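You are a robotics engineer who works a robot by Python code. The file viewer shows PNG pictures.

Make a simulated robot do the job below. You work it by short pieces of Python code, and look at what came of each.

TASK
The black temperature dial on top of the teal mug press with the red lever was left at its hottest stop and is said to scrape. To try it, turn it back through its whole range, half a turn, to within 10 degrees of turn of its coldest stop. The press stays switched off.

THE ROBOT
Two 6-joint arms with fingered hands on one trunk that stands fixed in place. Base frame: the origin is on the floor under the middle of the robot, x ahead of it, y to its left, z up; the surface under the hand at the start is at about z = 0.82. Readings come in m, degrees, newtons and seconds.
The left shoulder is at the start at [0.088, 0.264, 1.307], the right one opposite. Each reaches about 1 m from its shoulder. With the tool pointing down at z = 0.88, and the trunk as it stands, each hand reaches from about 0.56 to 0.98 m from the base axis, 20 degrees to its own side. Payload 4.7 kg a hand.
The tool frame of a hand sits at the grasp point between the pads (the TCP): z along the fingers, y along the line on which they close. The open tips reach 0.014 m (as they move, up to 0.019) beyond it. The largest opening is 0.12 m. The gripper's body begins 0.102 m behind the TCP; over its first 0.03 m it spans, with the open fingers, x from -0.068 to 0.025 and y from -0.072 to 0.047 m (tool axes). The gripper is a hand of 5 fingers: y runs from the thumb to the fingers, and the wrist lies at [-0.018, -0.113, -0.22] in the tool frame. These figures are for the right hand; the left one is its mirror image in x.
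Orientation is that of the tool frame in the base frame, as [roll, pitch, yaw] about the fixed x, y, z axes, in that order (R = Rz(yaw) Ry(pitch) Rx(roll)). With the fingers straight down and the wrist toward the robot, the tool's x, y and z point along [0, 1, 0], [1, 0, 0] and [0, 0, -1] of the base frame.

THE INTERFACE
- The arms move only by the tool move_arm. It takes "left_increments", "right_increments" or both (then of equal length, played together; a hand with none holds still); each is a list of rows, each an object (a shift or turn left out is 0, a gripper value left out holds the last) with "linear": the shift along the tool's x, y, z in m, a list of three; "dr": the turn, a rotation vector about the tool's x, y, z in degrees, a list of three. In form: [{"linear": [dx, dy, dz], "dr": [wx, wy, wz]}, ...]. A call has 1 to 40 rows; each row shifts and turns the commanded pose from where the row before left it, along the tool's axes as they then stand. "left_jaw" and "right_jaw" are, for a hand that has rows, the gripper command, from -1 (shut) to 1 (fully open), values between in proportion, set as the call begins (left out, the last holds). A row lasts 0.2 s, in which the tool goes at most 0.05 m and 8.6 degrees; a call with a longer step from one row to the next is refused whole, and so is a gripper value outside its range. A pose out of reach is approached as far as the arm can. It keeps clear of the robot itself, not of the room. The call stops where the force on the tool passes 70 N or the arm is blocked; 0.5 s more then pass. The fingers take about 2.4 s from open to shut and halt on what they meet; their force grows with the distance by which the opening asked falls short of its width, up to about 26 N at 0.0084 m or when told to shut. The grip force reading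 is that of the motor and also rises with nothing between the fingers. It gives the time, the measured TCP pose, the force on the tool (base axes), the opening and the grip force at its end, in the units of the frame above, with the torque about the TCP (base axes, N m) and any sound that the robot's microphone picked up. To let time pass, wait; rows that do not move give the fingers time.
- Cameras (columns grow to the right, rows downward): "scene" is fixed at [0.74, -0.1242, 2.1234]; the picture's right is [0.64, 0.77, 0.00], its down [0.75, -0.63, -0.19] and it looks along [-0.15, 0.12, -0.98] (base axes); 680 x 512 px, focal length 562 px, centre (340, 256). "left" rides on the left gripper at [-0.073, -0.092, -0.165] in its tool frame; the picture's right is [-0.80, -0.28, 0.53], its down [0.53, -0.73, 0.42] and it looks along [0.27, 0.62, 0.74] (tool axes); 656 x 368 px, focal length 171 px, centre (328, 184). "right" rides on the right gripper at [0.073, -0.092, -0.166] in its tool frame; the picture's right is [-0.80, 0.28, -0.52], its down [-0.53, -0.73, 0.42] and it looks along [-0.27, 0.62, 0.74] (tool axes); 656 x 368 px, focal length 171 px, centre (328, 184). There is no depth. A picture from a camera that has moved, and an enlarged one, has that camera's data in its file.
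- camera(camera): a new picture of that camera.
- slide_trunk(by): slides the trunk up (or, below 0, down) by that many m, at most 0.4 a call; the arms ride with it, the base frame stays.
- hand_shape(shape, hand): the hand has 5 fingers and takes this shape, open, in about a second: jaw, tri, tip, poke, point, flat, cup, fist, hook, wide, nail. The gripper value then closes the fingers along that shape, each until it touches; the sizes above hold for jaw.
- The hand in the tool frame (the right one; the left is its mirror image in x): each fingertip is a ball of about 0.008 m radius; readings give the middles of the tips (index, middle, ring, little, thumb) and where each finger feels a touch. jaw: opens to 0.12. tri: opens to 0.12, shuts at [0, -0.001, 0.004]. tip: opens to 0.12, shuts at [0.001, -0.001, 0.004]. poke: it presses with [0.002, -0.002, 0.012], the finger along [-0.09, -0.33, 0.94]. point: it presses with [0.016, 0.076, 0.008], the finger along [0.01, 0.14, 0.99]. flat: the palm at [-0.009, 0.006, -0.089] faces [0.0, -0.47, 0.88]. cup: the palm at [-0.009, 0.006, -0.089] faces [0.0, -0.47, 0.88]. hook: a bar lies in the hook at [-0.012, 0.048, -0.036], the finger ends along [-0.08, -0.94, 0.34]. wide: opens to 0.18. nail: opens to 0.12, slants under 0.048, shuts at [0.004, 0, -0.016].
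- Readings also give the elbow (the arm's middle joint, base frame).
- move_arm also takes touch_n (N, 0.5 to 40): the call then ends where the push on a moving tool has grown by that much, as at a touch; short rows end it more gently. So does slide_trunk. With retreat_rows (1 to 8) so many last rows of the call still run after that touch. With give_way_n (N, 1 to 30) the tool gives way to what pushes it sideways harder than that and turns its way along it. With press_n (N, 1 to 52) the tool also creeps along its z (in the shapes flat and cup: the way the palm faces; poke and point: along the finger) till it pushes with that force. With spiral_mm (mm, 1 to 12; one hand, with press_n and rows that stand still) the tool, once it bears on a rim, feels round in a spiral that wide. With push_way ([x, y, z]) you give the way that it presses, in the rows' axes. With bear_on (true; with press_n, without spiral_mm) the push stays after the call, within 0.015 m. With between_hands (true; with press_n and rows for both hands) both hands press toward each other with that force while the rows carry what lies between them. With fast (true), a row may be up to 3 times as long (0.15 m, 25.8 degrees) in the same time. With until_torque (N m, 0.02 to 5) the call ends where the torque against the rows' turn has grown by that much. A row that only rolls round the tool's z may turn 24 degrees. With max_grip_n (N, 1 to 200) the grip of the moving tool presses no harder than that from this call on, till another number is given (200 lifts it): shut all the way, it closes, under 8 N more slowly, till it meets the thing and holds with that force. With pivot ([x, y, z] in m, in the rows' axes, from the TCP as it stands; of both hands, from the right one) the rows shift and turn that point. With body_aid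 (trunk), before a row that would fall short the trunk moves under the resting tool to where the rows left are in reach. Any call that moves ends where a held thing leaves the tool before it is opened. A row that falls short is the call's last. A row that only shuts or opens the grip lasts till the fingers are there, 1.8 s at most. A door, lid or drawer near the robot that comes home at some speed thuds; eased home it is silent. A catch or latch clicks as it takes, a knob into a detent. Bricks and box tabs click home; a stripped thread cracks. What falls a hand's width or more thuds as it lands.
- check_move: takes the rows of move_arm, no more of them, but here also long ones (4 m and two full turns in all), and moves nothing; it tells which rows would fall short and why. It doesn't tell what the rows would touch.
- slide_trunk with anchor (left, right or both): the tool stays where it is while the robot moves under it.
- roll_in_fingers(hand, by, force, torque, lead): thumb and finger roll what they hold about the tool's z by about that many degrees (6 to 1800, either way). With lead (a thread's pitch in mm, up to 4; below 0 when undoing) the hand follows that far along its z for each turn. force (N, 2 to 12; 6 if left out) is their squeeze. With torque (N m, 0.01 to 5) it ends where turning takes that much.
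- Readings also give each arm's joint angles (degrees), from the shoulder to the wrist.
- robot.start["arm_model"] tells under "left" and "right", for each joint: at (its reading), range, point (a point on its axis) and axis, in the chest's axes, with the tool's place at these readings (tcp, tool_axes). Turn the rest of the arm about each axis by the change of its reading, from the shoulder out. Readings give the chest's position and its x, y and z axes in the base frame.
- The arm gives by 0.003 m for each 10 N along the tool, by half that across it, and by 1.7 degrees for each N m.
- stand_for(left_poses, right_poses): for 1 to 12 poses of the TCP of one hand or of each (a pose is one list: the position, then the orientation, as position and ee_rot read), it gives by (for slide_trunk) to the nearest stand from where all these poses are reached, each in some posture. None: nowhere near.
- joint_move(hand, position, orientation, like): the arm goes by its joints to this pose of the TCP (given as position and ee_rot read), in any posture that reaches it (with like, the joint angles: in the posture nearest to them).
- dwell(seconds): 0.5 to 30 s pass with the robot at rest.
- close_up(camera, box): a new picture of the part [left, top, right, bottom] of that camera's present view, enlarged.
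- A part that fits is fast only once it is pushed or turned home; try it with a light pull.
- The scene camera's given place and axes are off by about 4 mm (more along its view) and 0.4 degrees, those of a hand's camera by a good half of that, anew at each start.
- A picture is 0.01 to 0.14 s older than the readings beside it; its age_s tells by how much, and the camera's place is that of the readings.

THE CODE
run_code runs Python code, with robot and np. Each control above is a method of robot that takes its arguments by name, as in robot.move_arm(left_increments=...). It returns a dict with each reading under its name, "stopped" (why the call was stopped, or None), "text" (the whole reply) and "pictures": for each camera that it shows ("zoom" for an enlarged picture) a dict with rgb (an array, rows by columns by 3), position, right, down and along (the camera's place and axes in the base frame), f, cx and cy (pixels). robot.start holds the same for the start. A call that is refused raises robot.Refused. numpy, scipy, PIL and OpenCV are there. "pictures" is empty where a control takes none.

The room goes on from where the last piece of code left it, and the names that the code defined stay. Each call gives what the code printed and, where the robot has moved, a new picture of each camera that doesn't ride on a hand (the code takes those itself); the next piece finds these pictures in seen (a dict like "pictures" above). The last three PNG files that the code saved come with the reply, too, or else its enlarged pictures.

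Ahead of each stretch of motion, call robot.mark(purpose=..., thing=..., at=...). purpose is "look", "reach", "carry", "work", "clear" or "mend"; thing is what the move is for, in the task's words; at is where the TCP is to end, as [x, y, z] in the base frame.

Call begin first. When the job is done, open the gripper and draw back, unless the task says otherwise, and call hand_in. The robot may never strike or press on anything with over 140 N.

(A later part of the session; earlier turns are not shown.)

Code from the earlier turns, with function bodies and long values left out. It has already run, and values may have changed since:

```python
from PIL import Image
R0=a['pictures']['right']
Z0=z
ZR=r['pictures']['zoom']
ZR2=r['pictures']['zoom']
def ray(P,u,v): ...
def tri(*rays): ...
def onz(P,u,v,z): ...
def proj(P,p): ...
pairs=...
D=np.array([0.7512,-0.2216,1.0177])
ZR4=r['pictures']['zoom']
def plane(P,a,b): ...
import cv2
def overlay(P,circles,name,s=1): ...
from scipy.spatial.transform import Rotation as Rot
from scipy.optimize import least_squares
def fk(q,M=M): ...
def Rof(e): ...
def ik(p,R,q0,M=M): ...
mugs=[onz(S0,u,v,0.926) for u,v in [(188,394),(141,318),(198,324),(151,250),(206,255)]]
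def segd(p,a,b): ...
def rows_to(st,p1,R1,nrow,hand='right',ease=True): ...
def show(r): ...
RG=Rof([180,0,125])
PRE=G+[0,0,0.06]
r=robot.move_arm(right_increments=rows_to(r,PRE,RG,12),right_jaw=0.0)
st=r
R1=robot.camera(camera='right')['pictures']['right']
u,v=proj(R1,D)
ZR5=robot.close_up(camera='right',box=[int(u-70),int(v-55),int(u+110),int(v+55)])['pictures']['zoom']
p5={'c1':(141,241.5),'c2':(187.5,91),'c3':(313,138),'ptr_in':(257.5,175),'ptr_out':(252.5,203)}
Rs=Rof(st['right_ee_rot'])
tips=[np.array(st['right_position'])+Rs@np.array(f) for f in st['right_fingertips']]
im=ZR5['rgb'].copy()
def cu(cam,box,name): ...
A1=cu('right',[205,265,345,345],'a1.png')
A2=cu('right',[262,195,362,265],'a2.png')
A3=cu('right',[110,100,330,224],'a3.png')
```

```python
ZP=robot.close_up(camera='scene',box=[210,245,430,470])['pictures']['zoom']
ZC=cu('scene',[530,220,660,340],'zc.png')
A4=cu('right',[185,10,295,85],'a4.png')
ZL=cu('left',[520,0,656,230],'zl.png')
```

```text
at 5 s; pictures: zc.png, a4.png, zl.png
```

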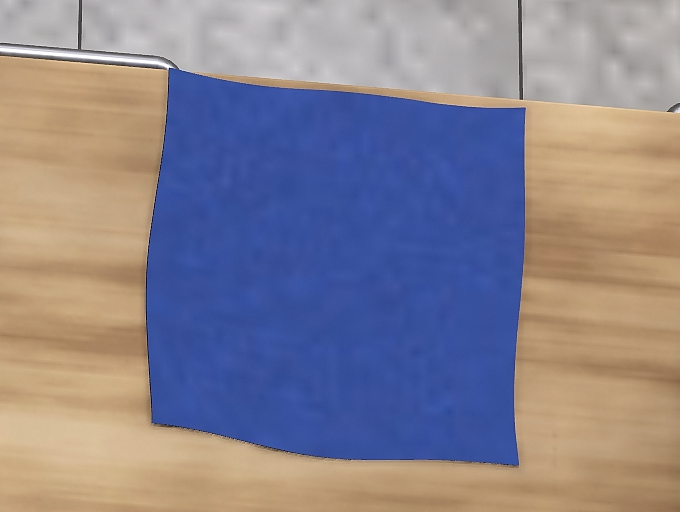

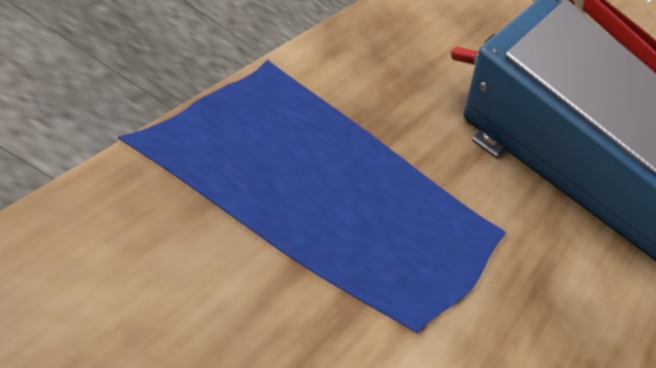

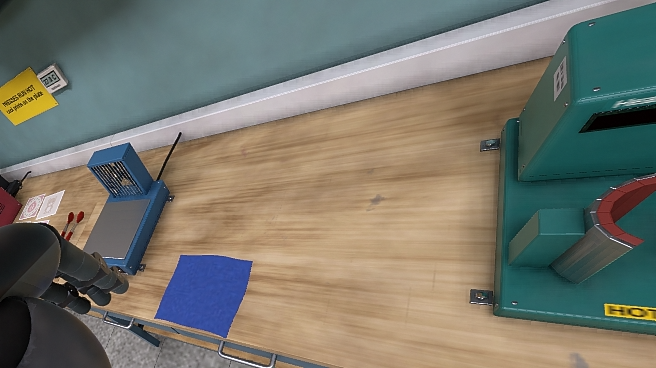

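```python
obs=[]
def add(k,P,g,uv,s=1.0): obs.append((k,P,g,np.array(uv,float),s))
for k,(a,b) in pairs.items(): add(k,Z0,'S',a);add(k,ZR,'R0',b)
for k,uv in {'c1':(112.5,274),'c2':(186,38),'c3':(383.5,113),'ptr_in':(296,171),'ptr_out':(288,213)}.items(): add(k,A2,'R1',uv)
add('ptr_in',ZR4,'R0',(326.5,153),2);add('ptr_out',ZR4,'R0',(342.5,210),2);add('c2',ZR4,'R0',(22,56),2);add('c3',ZR4,'R0',(489,113),2)
for k,uv in {'s1':(180,281),'s2':(491,308.5),'s3':(481,453),'s4':(163.5,424),'b1':(215,53),'b2':(508,78),'f2':(527.5,102),'f3':(508,417)}.items(): add(k,ZP,'S',uv)
add('s1',ZR,'R0',(238.5,318.5));add('s4',ZR,'R0',(485.5,311))
for k,uv in {'s2':(346,51),'s3':(438,70),'b2':(138,95),'b1':(141,299)}.items(): add(k,ZR2,'R0',uv)
add('s1',A1,'R1',(117,250));add('s4',A1,'R1',(557.5,291));add('s2',A3,'R1',(541,134))
add('p1',A1,'R1',(281,73));add('p2',A1,'R1',(310.5,78));add('p3',A1,'R1',(273,213));add('p4',A1,'R1',(241,210))
add('p1',ZR,'R0',(281,251));add('p2',ZR,'R0',(299,251));add('p3',ZR,'R0',(312,300));add('p4',ZR,'R0',(293,300))
add('p1',Z0,'S',(73,132));add('p2',Z0,'S',(70,163))
for k,a,b,c in [('k1',(169,68),(118,138),(226,337)),('k2',(525,108),(268,60),(155,318)),('k3',(518,465),(505,233),(181,255)),('k4',(152,423),(418,333),(252.5,261))]:
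    add(k,ZC,'S',a,1.5);add(k,A4,'R1',b,1.5);add(k,ZL,'L',c,1.5)
add('k4',R0,'R0',(109.5,17),1)
add('b2',ZL,'L',(515,303));add('s2',ZL,'L',(597,90));add('s3',ZL,'L',(591,25));add('f2',ZL,'L',(480,297),1.5);add('f3',ZL,'L',(488,145),1.5)
def adj(P,d):
    Rc=np.array([P['right'],P['down'],P['along']]).T
    U,_,Vt=np.linalg.svd(Rc);Rc=U@Vt
    R2=Rc@Rot.from_rotvec(d[3:]).as_matrix()
    return dict(P,position=np.array(P['position'])+Rc@d[:3],right=R2[:,0],down=R2[:,1],along=R2[:,2])
def bundle(obs,verbose=True):
    keys=sorted({o[0] for o in obs});groups=sorted({o[2] for o in obs if o[2][0]=='R'})
    X0=np.array([tri(*[ray(o[1],*o[3]) for o in obs if o[0]==k])[0] for k in keys])
    sig=np.r_[[.003,.003,.006],np.radians([.3]*3),[.0017]*3,np.radians([.17]*3),[.0017]*3,np.radians([.17]*3),np.tile(np.r_[[.0005]*3,np.radians([.08]*3)],len(groups))]
    nc=len(sig)
    def dd(x,g):
        c=x[:nc]*sig
        if g=='S':return c[:6]
        if g=='L':return c[6:12]
        i=groups.index(g);return c[12:18]+c[18+6*i:24+6*i]
    def f(x):
        X=x[nc:].reshape(-1,3)
        return np.r_[np.concatenate([(proj(adj(P,dd(x,g)),X[keys.index(k)])-uv)/s for k,P,g,uv,s in obs]),x[:nc]]
    s=least_squares(f,np.r_[np.zeros(nc),X0.ravel()],loss='soft_l1',f_scale=2.0,x_scale='jac')
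    X=dict(zip(keys,s.x[nc:].reshape(-1,3)));cov=np.linalg.inv(s.jac.T@s.jac);sd=dict(zip(keys,np.sqrt(np.diag(cov))[nc:].reshape(-1,3)))
    if verbose:
        print('cam',s.x[:nc].round(1));res=s.fun[:2*len(obs)].reshape(-1,2);print('rms',res.std())
        for o,rr in zip(obs,res):
            if np.linalg.norm(rr)>2:print('  big',o[0],o[2],rr)
        for k in keys:print(k,X[k],sd[k])
    return X,{g:dd(s.x,g) for g in groups+['S','L']}
X,dc=bundle(obs)
print('centre',np.mean([X['c%d'%i] for i in range(1,5)],0),[np.linalg.norm(X['c%d'%i]-X['c%d'%(i%4+1)]) for i in range(1,5)])
```

```text
cam [ 0.6 -0.5  0.7 -0.1  0.7 -0.  -0.4  0.  -0.1 -0.2 -0.2 -0.6 -0.1  0.7 -0.3  0.2 -0.3  1.1 -0.  -0.3 -0.1 -0.1  0.2  0.4  0.   0.5 -0.   0.2 -0.3  0. ]
rms 0.2757491266684529
b1 [ 0.4673 -0.1109  0.8474] [0.0015 0.0017 0.0036]
b2 [0.6755 0.099  0.8474] [0.0016 0.0016 0.0028]
c1 [ 0.7045 -0.2173  0.9895] [0.0015 0.0015 0.0021]
c2 [ 0.7544 -0.1675  0.9892] [0.0016 0.0014 0.002 ]
c3 [ 0.804  -0.2173  0.9897] [0.0017 0.0016 0.002 ]
c4 [ 0.7545 -0.2672  0.9895] [0.0016 0.0016 0.0021]
f2 [0.7061 0.103  0.8193] [0.0019 0.0018 0.0043]
f3 [ 0.9272 -0.1161  0.82  ] [0.0024 0.0019 0.0044]
k1 [0.8426 0.4673 0.816 ] [0.0024 0.0029 0.0037]
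k2 [0.9866 0.6036 0.8158] [0.003  0.0036 0.0041]
k3 [1.1226 0.4587 0.8155] [0.0034 0.0031 0.0041]
k4 [0.9783 0.3218 0.8177] [0.0026 0.0024 0.0036]
p1 [ 0.6801 -0.2491  0.9896] [0.0015 0.0015 0.0021]
p2 [ 0.6859 -0.2547  0.9898] [0.0015 0.0015 0.0021]
p3 [ 0.6648 -0.2762  0.9893] [0.0015 0.0015 0.002 ]
p4 [ 0.6588 -0.2704  0.9899] [0.0015 0.0015 0.002 ]
ptr_in [ 0.7528 -0.2185  1.0126] [0.0016 0.0015 0.0019]
ptr_out [ 0.7446 -0.2269  1.0126] [0.0016 0.0015 0.0019]
s1 [ 0.6342 -0.2598  0.9896] [0.0014 0.0015 0.002 ]
s2 [ 0.8248 -0.0683  0.9881] [0.0018 0.0015 0.0021]
s3 [ 0.9105 -0.1532  0.9882] [0.0021 0.0017 0.0025]
s4 [ 0.719  -0.3445  0.99  ] [0.0017 0.0017 0.002 ]
centre [ 0.7543 -0.2173  0.9895] [np.float64(0.07049730981158728), np.float64(0.07032746647142647), np.float64(0.07026838779378734), np.float64(0.07054153069150575)]
at 5 s; pictures: none, as the robot has not moved
```

```python
DC=np.array([0.7540,-0.2173,1.008])
G=DC-RG@np.array([0.0007,-0.001,0.005]);print(G)
robot.mark(purpose='reach',thing='black temperature dial',at=G.tolist())
r=robot.move_arm(right_increments=rows_to(st,G+[0,0,0.016],RG,4));show(r);st=r
R2=robot.camera(camera='right')['pictures']['right']
u,v=proj(R2,DC);print(u,v)
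B2=cu('right',[int(u-55),int(v-40),int(u+45),int(v+40)],'b2.png')
B1=cu('right',[190,275,350,365],'b1.png')
print({k:proj(adj(B2,dc['R1']),X[k]) for k in ('c1','c2','c3','ptr_in','ptr_out')})
print({k:proj(adj(B1,dc['R1']),X[k]) for k in ('p1','p2','p3','p4','s1','s4')})
```

```text
[ 0.7552 -0.2173  1.013 ]
stopped None
time: 6.0
right_position: [0.7557, -0.2191, 1.0298]
right_ee_rot: [-179.9, -0.1, 125.1]
right_force: [0.6, 0.2, 0.7]
right_torque: [-0.02, 0.0, -0.02]
right_grip_width: 0.0598
right_gripper_force: 0.0
right_shape: tip
right_fingertips: [[0.0004, 0.0374, 0.0056], [-0.0107, -0.0041, -0.0566], [-0.0299, -0.0075, -0.0662], [-0.0427, -0.0098, -0.0729], [0.0001, -0.04, 0.0045]]
right_joint angles: [46.3, 19.5, 0.0, 89.7, 37.1, -97.4, -13.1]
right_elbow: [0.4164, -0.3612, 1.0523]
right joints allow a turn about the tool's z of: [90.0, -70.0]
trunk travel left (down, up): [-0.775, 0.165]
chest position: [0.0068, 0.0016, 1.2975]
315.6715845872654 224.96420440574946
{'c1': array([176.0971, 291.8558]), 'c2': array([246.4175,  51.8968]), 'c3': array([441.2613, 129.5686]), 'ptr_in': array([363.5201, 184.7876]), 'ptr_out': array([356.4955, 227.8512])}
{'p1': array([328.4648,  54.4269]), 'p2': array([359.7078,  59.3098]), 'p3': array([321.1482, 210.447 ]), 'p4': array([286.0381, 208.3738]), 's1': array([148.6908, 259.1487]), 's4': array([622.9364, 286.413 ])}
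at 6 s; pictures: scene, b2.png, b1.png
```

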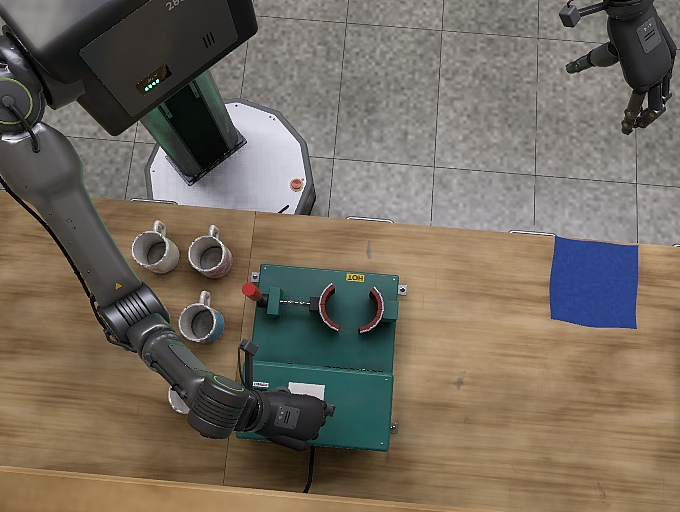

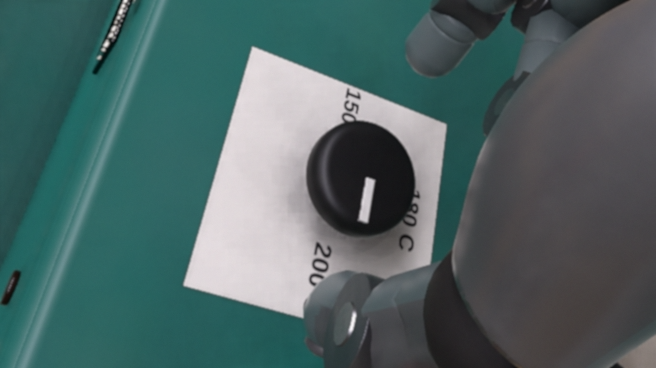

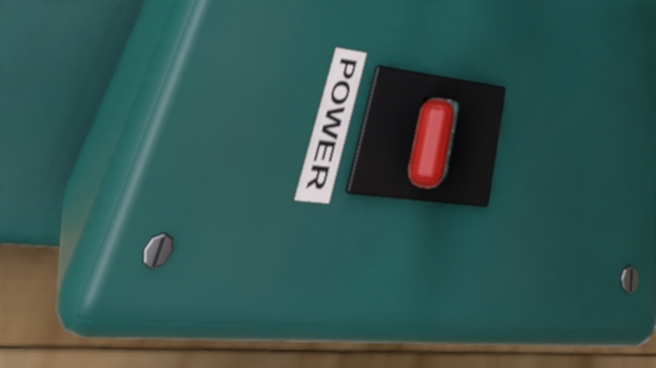

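```python
for k,uv in {'c1':(183.5,286),'c2':(252.5,46),'c3':(447,124),'ptr_in':(370.5,178.5),'ptr_out':(363.5,222)}.items(): add(k,B2,'R2',uv)
for k,uv in {'p1':(335.5,47.5),'p2':(367,52.5),'p3':(329.5,203.5),'p4':(294,201),'s1':(158,251),'s4':(629.5,279.5)}.items(): add(k,B1,'R2',uv)
import inspect
def bundle2(obs,sp=.0008,sa=.2):
    keys=sorted({o[0] for o in obs});groups=sorted({o[2] for o in obs if o[2][0]=='R'})
    X0=np.array([X[k] for k in keys])
    sig=np.r_[[.003,.003,.006],np.radians([.3]*3),[.0017]*3,np.radians([.25]*3),[.0017]*3,np.radians([.17]*3),np.tile(np.r_[[sp]*3,np.radians([sa]*3)],len(groups))]
    nc=len(sig)
    def dd(x,g):
        c=x[:nc]*sig
        if g=='S':return c[:6]
        if g=='L':return c[6:12]
        i=groups.index(g);return c[12:18]+c[18+6*i:24+6*i]
    def f(x):
        XX=x[nc:].reshape(-1,3)
        return np.r_[np.concatenate([(proj(adj(P,dd(x,g)),XX[keys.index(k)])-uv)/s*1.5 for k,P,g,uv,s in obs]),x[:nc]]
    s=least_squares(f,np.r_[np.zeros(nc),X0.ravel()],x_scale='jac')
    print('cam',s.x[:nc].round(1),'rms',s.fun[:2*len(obs)].std())
    return dict(zip(keys,s.x[nc:].reshape(-1,3))),{g:dd(s.x,g) for g in groups+['S','L']},s.x[12:18]*sig[12:18]
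X2,dc2,mount=bundle2(obs)
cen=np.mean([X2['c%d'%i] for i in range(1,5)],0);print(cen,X2['ptr_in'],X2['ptr_out'],[round(np.linalg.norm(X2['c%d'%i]-X2['c%d'%(i%4+1)]),4) for i in range(1,5)])
print(mount,dc2['R2'])
Pa=adj(B2,dc2['R2']);Pm=adj(B2,mount)
def CR(P):return np.array([P['right'],P['down'],P['along']]).T
rim=np.r_[cen[:2],X2['ptr_in'][2]-0.005]
rim_m=Pm['position']+CR(Pm)@CR(Pa).T@(rim-Pa['position'])
Rs=Rof(st['right_ee_rot']);print('rim',rim,'as the hand sees it',rim_m,'tool',Rs.T@(rim_m-st['right_position']))
overlay(Pa,[(rim+[0,0,.002],.0158,(0,255,0)),(rim-[0,0,.002],.0158,(0,255,255))],'ov.png')
im=np.array(Image.open('ov.png'))
for f in (st['right_fingertips'][0],st['right_fingertips'][4]):
    f=np.array(st['right_position'])+Rs@np.array(f);uv=proj(Pm,f);rad=Pm['f']*0.008/((f-Pm['position'])@Pm['along'])
    cv2.circle(im,tuple((uv*16).astype(int)),int(rad*16),(255,0,0),1,cv2.LINE_AA,4)
Image.fromarray(im).resize((1312,736),Image.LANCZOS).save('ov.png')
```

```text
cam [ 0.5 -0.7  0.7 -0.2  0.9 -0.1 -0.5  0.1 -0.2  0.  -0.2 -0.8 -0.2  0.7 -0.2  0.2 -0.4  1.1 -0.1 -0.7 -0.   0.2  0.1  0.6  0.8  0.2 -0.2  0.7 -0.   0.3 -0.8
  0.8  0.2 -0.6 -0.6  0.3] rms 0.36608833001382635
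[ 0.7548 -0.2168  0.9902] [ 0.7533 -0.218   1.0134] [ 0.745  -0.2264  1.0133] [np.float64(0.0705), np.float64(0.0703), np.float64(0.0702), np.float64(0.0705)]
[-0.0004  0.0012 -0.0004  0.0005 -0.0013  0.0032] [-0.0011  0.0018 -0.0003 -0.0017 -0.0035  0.0044]
rim [ 0.7548 -0.2168  1.0084] as the hand sees it [ 0.756  -0.2165  1.0095] tool [0.0019 0.0018 0.0203]
at 6 s; pictures: ov.png
```

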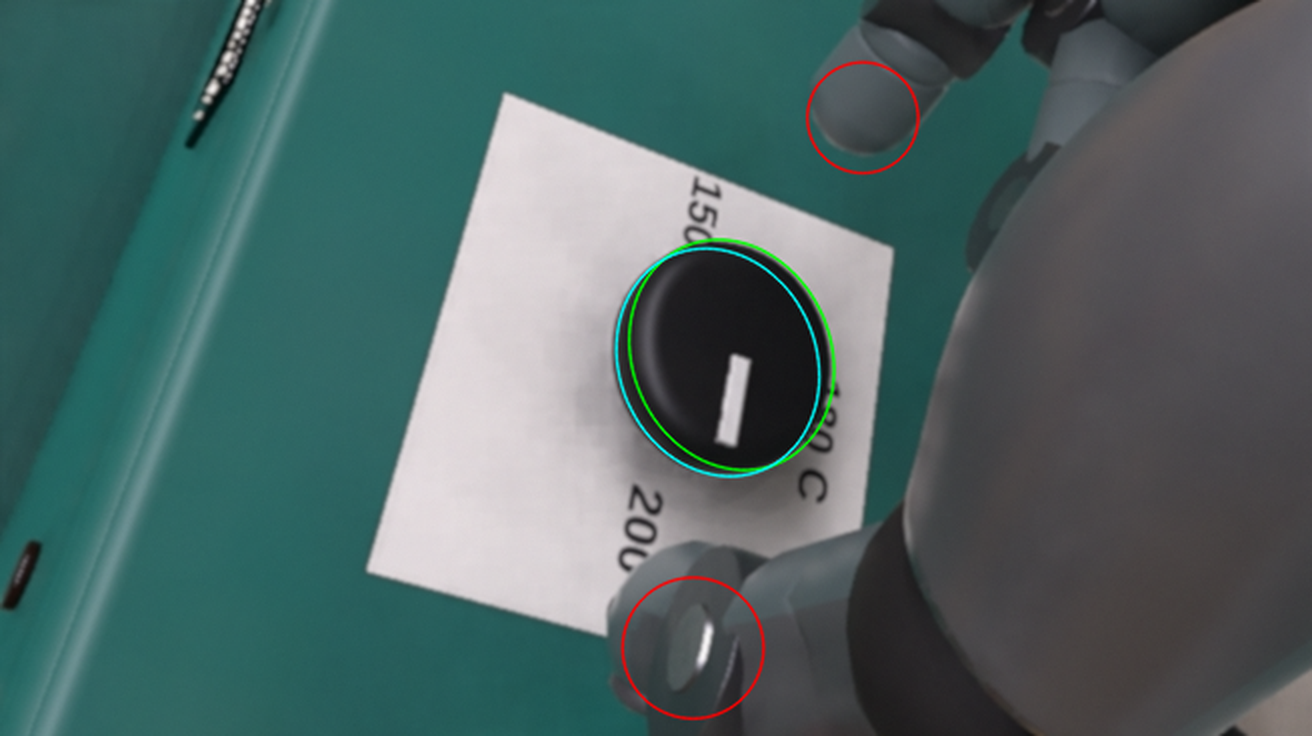

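```python
d=np.array([0.0013,0.0024,0.0158])
G=np.array(st['right_position'])+Rs@d
robot.mark(purpose='reach',thing='black temperature dial',at=G.tolist())
r=robot.move_arm(right_increments=[{'linear':(d*w).tolist()} for w in (.4,.35,.25)],right_jaw=-0.22,touch_n=5);show(r);st=r
if r['stopped'] is None:
    r=robot.move_arm(right_increments=[{'linear':[0,0,0]}],right_jaw=-1,max_grip_n=8);show(r);st=r
B3=cu('right',[275,170,375,250],'b3.png')
```

```text
stopped None
time: 7.3
right_position: [0.7577, -0.216, 1.0153]
right_ee_rot: [180.0, -0.1, 125.0]
right_force: [0.1, 0.2, -0.6]
right_torque: [-0.03, -0.02, 0.0]
right_grip_width: 0.0473
right_gripper_force: 0.1
right_shape: tip
right_fingertips: [[0.0007, 0.0303, 0.0044], [-0.01, -0.0054, -0.0559], [-0.0304, -0.0092, -0.0652], [-0.0428, -0.0093, -0.0739], [0.0002, -0.0322, 0.0037]]
right_joint angles: [45.3, 18.6, 0.0, 88.9, 36.1, -95.9, -14.1]
right_elbow: [0.4111, -0.36, 1.0406]
right joints allow a turn about the tool's z of: [90.0, -90.0]
trunk travel left (down, up): [-0.775, 0.165]
chest position: [0.0067, 0.0017, 1.2975]
stopped None
time: 9.6
right_position: [0.7581, -0.2161, 1.0152]
right_ee_rot: [180.0, -0.1, 125.0]
right_force: [-0.1, 0.1, 2.2]
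right_mean force: [-0.07, 0.03, 0.54]
right_torque: [0.0, 0.01, 0.01]
right_grip_width: 0.0253
right_gripper_force: 8.0
right_shape: tip
right_fingertips: [[0.0008, 0.0184, 0.0038], [-0.0103, -0.0037, -0.0643], [-0.0299, -0.0073, -0.0727], [-0.0428, -0.0093, -0.0811], [0.0002, -0.0238, 0.0042]]
right_touch: [[0.0009, 0.0131, 0.0072], -, -, -, [-0.0002, -0.017, 0.0054]]
right_joint angles: [45.3, 18.6, 0.0, 88.8, 36.1, -95.8, -14.2]
right_elbow: [0.4111, -0.36, 1.0406]
right joints allow a turn about the tool's z of: [90.0, -90.0]
trunk travel left (down, up): [-0.775, 0.165]
chest position: [0.0065, 0.0017, 1.2976]
at 10 s; pictures: scene, b3.png
```

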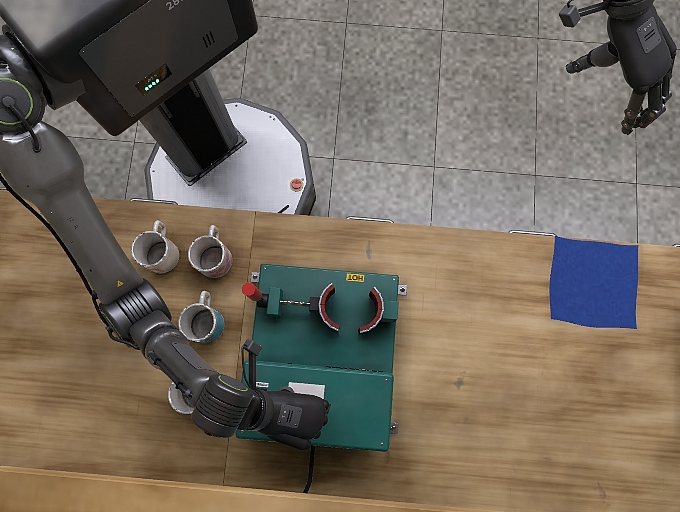

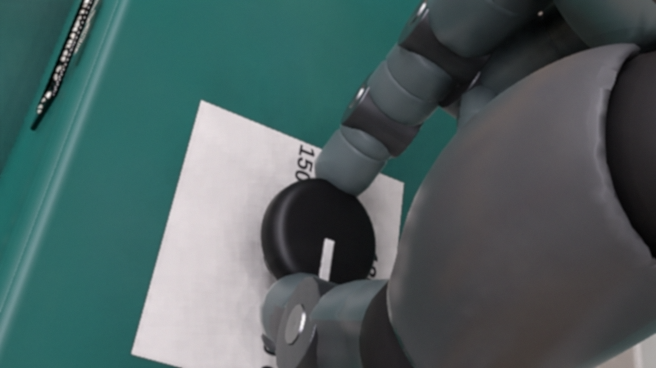

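```python
Rs=Rof(st['right_ee_rot']);ps=np.array(st['right_position'])
Pm=adj(B3,mount)
def tool(p):return Rs.T@(p-ps)
def ytool(P,uv,y):
    o,d=ray(P,*uv);o=tool(o);d=Rs.T@d;return o+d*(y-o[1])/d[1]
print('rim centre on y=-0.002',ytool(Pm,(318.5,236),-0.002),'nominal cam',ytool(B3,(318.5,236),-0.002))
# plate by its known size
def f(x):
    Q=dict(Pm,position=Pm['position']+x[:3])
    return np.concatenate([proj(Q,X2[k])-uv for k,uv in {'c1':(131,354),'c2':(201.5,100),'c3':(404,183),'ptr_in':(330,239)}.items()])
s=least_squares(f,np.zeros(3));print(s.x,s.fun,'rim in tool',tool(rim-s.x))
im=B3['rgb'].copy()
for f_,rr in ((st['right_fingertips'][0],.008),(st['right_fingertips'][4],.008),([0.0009,0.0131,0.0072],.001),([-0.0002,-0.017,0.0054],.001)):
    f_=ps+Rs@np.array(f_);uv=proj(Pm,f_);rad=Pm['f']*rr/((f_-Pm['position'])@Pm['along'])
    cv2.circle(im,tuple((uv*16).astype(int)),int(rad*16),(255,0,0),1,cv2.LINE_AA,4)
Image.fromarray(im[60:360,150:500]).resize((1050,900),Image.LANCZOS).save('ov.png')
```

```text
rim centre on y=-0.002 [ 0.0022 -0.002   0.0084] nominal cam [ 0.003  -0.002   0.0055]
[ 0.0002 -0.0006 -0.    ] [-0.068  -0.4684  0.2676 -0.5651  0.3853  0.4437 -0.47    0.6533] rim in tool [ 0.0018 -0.0029  0.0068]
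at 10 s; pictures: ov.png
```

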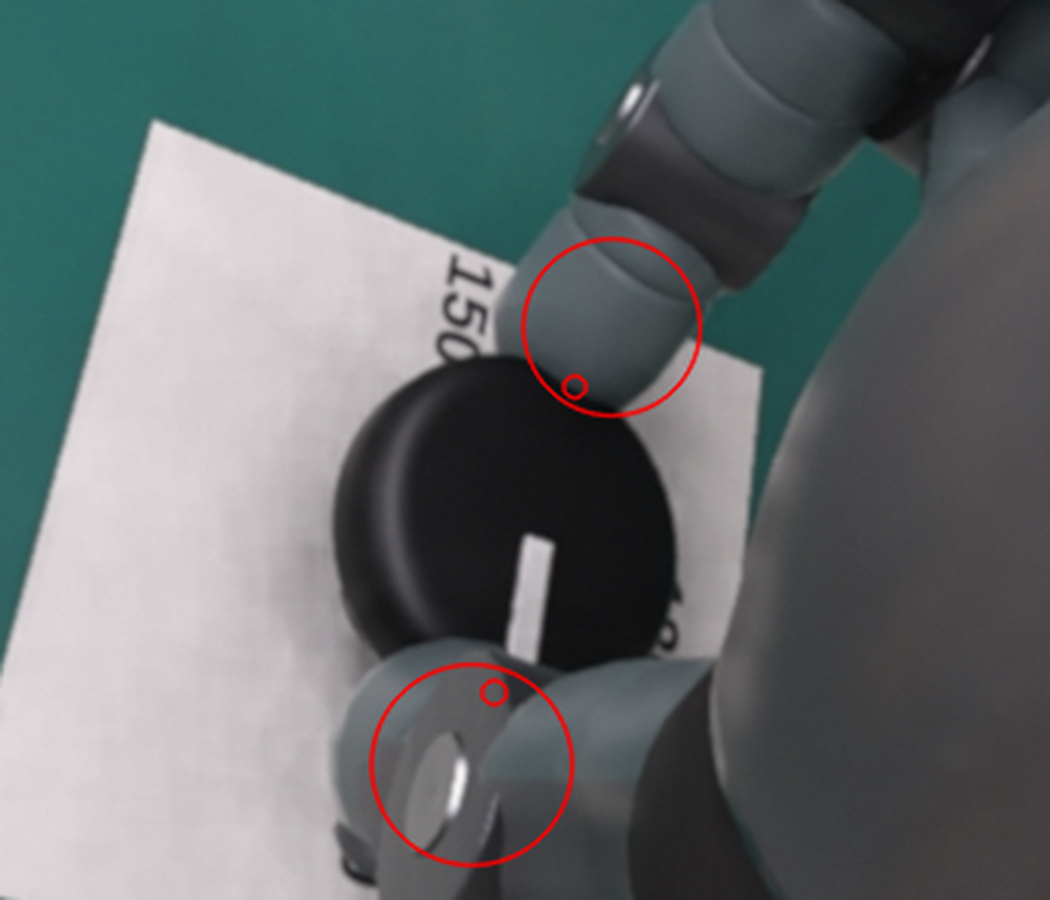

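```python
robot.mark(purpose='work',thing='black temperature dial',at=list(st['right_position']))
r=robot.roll_in_fingers(hand='right',by=-180,force=7);show(r);st=r
B4=cu('right',[275,170,375,250],'b4.png')
```

```text
stopped it turns too hard, or the strokes slip, at about 0.15 N m
time: 20.4
right_position: [0.7578, -0.2159, 1.0146]
right_ee_rot: [180.0, -0.1, 125.0]
right_force: [-0.7, -0.8, 0.5]
right_torque: [-0.02, 0.02, -0.01]
right_grip_width: 0.0352
right_gripper_force: 0.0
right_shape: tip
right_fingertips: [[0.0045, 0.0226, 0.0039], [-0.0106, -0.0037, -0.0562], [-0.0292, -0.0091, -0.0652], [-0.0437, -0.0088, -0.0737], [-0.0035, -0.0281, 0.004]]
right_joint angles: [45.3, 18.6, 0.0, 88.8, 36.1, -95.8, -14.2]
right_elbow: [0.4111, -0.36, 1.0406]
trunk travel left (down, up): [-0.775, 0.165]
chest position: [0.0065, 0.0017, 1.2975]
heard: click, click
fingers rolled: -163.0
strokes: 5
stopped: it turns too hard, or the strokes slip, at about 0.15 N m
at 20 s; pictures: scene, b4.png
```

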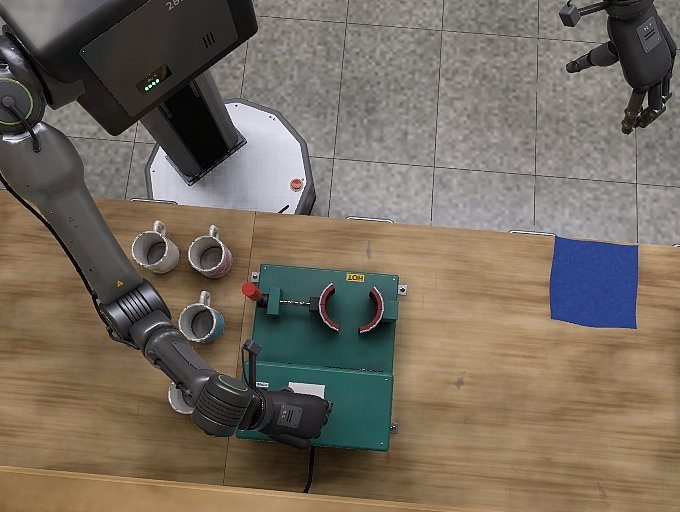

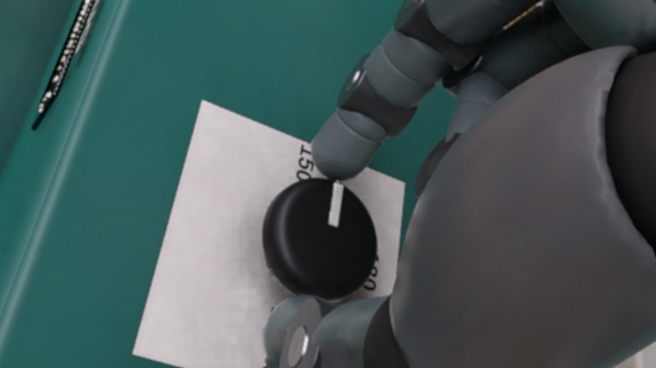

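```python
from scipy import ndimage as ndi
def ptr_angle(P,seed,zz=1.0134,thr=120):
    g=P['rgb'].astype(float).mean(2);lab,_=ndi.label(g>thr);m=lab==lab[seed[1],seed[0]]
    vv,uu=np.nonzero(m);pts=np.array([onz(P,u,v,zz)[:2] for u,v in zip(uu,vv)])
    c=pts.mean(0);w,V=np.linalg.eigh(np.cov((pts-c).T));dv=V[:,1]
    if dv@(c-cen[:2])<0:dv=-dv
    return len(uu),round(np.degrees(np.arctan2(dv[1],dv[0])),1),c
print('before',ptr_angle(B2,(367,200)),ptr_angle(Z0,(305,274)))
print('after',ptr_angle(B4,(336,204)))
a=onz(B4,133,354,.9902);b=onz(B4,202,100,.9902);print('plate edge',np.degrees(np.arctan2(*(b-a)[1::-1])))
B5=cu('right',[190,275,350,365],'b5.png')
```

```text
before (432, np.float64(-135.0), array([ 0.7523, -0.2213])) (434, np.float64(-135.0), array([ 0.7461, -0.2289]))
after (390, np.float64(45.8), array([ 0.7612, -0.2098]))
plate edge 45.52826535425917
at 20 s; pictures: b5.png
```

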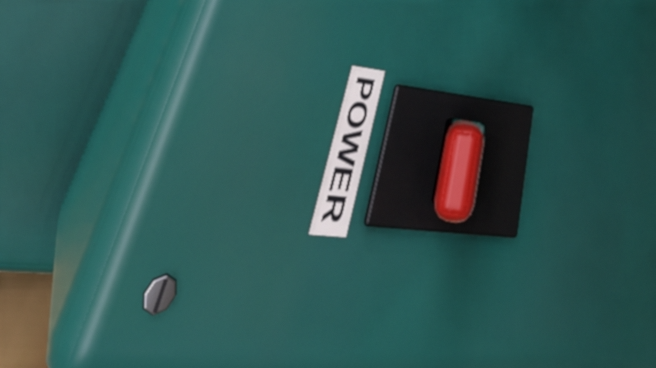

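```python
p0=np.array(st['right_position']);Ra=Rof(st['right_ee_rot']);E=np.array([0.63,-0.32,1.13]);Rb=Rof([180,0,112])
ctrl=[p0,p0+[0,0,0.08],p0+[-0.02,-0.015,0.115],E];rv=Rot.from_matrix(Ra.T@Rb).as_rotvec()
rows=[{'linear':[0,0,0]}];pp=p0;RR=Ra;N=9
for i in range(1,N+1):
    s=i/N;s=0.5*s+0.5*(3*s*s-2*s**3)
    p=(1-s)**3*ctrl[0]+3*s*(1-s)**2*ctrl[1]+3*s*s*(1-s)*ctrl[2]+s**3*ctrl[3]
    R=Ra@Rot.from_rotvec(rv*max(0,(s-.25)/.75)).as_matrix()
    rows.append({'linear':(RR.T@(p-pp)).tolist(),'dr':np.degrees(Rot.from_matrix(RR.T@R).as_rotvec()).tolist()});pp=p;RR=R
c=robot.check_move(right_increments=rows);print(c['text'])
if 'every row is in reach' in c['text']:
    robot.mark(purpose='clear',thing='black temperature dial',at=E.tolist())
    r=robot.move_arm(right_increments=rows,right_jaw=1.0);show(r);st=r
    Z9=cu('scene',[265,365,345,435],'dial9.png');ZP9=cu('scene',[110,210,430,470],'press9.png')
```

```text
every row is in reach
right fingertips at the last pose, as now bent (base frame): [[0.649, -0.307, 1.125], [0.631, -0.331, 1.185], [0.632, -0.35, 1.194], [0.637, -0.363, 1.203], [0.605, -0.334, 1.125]]
stopped None
time: 27.9
right_position: [0.6301, -0.3167, 1.1297]
right_ee_rot: [-179.8, -0.1, 112.2]
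right_force: [-0.3, 0.3, -0.2]
right_torque: [0.0, -0.02, -0.03]
right_grip_width: 0.1135
right_gripper_force: 0.1
right_shape: tip
right_fingertips: [[-0.0012, 0.0656, 0.0042], [-0.0117, -0.0035, -0.0556], [-0.0302, -0.0091, -0.0665], [-0.0437, -0.0088, -0.0737], [-0.0009, -0.0684, 0.0034]]
right_joint angles: [42.0, 40.3, 0.0, 116.6, 54.4, -109.4, 15.8]
right_elbow: [0.3706, -0.5042, 1.0914]
right joints allow a turn about the tool's z of: [10.0, -60.0]
trunk travel left (down, up): [-0.775, 0.165]
chest position: [0.0053, 0.0007, 1.2969]
at 29 s; pictures: scene, dial9.png, press9.png
```

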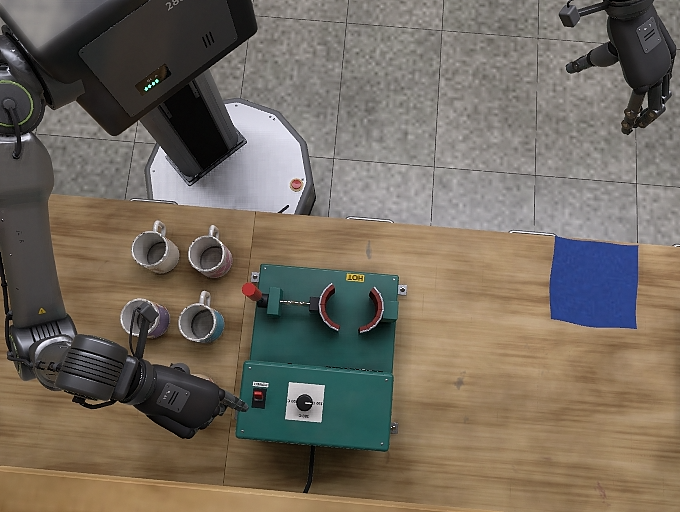

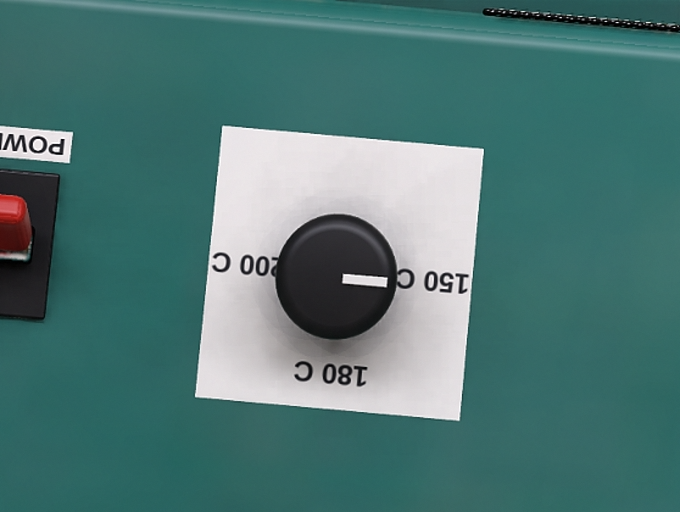

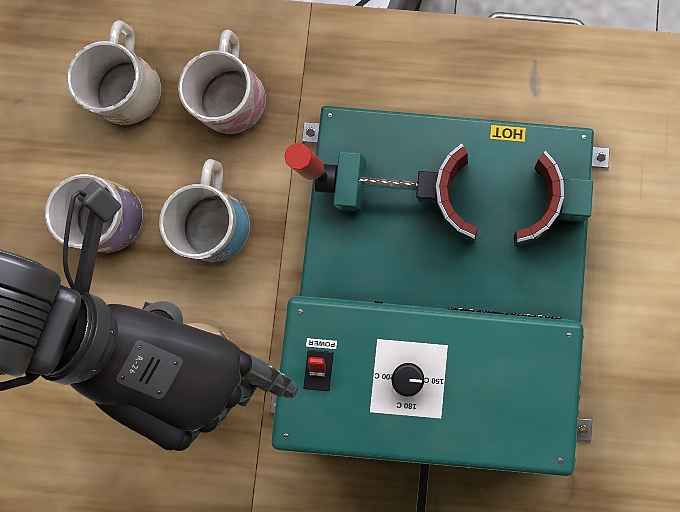

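```python
print('start',ptr_angle(Z0,(305,274)),'end',ptr_angle(Z9,(365,281)))
R9=robot.camera(camera='right')['pictures']['right'];im=R9['rgb'].copy()
for m in mugs:
    uv=proj(R9,m)
    if np.all(np.abs(uv)<2000): cv2.circle(im,tuple(int(x) for x in uv),3,(255,0,0),-1)
Image.fromarray(im).resize((1312,736),Image.LANCZOS).save('r9.png')
```

```text
start (434, np.float64(-135.0), array([ 0.7461, -0.2289])) end (443, np.float64(45.4), array([ 0.7571, -0.2178]))
at 31 s; pictures: r9.png
```

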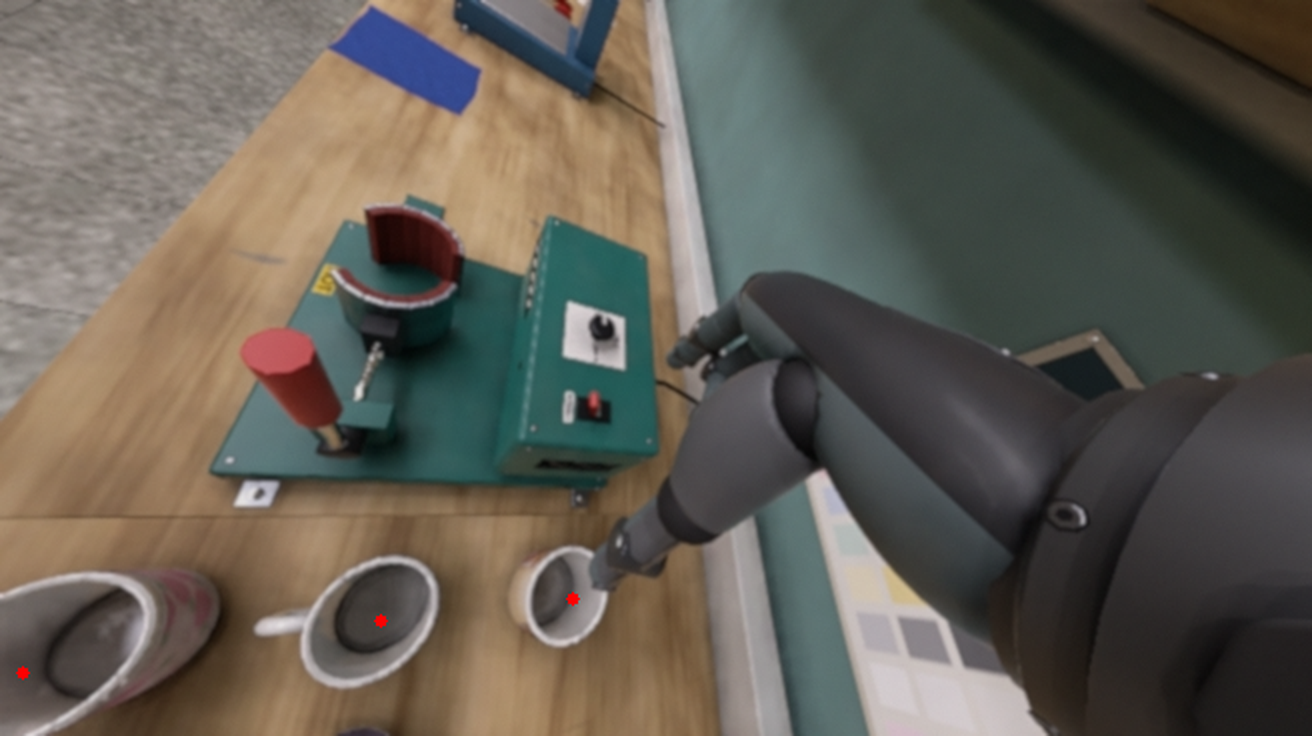

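Request:
hand_in()

```text
Handed in.
```

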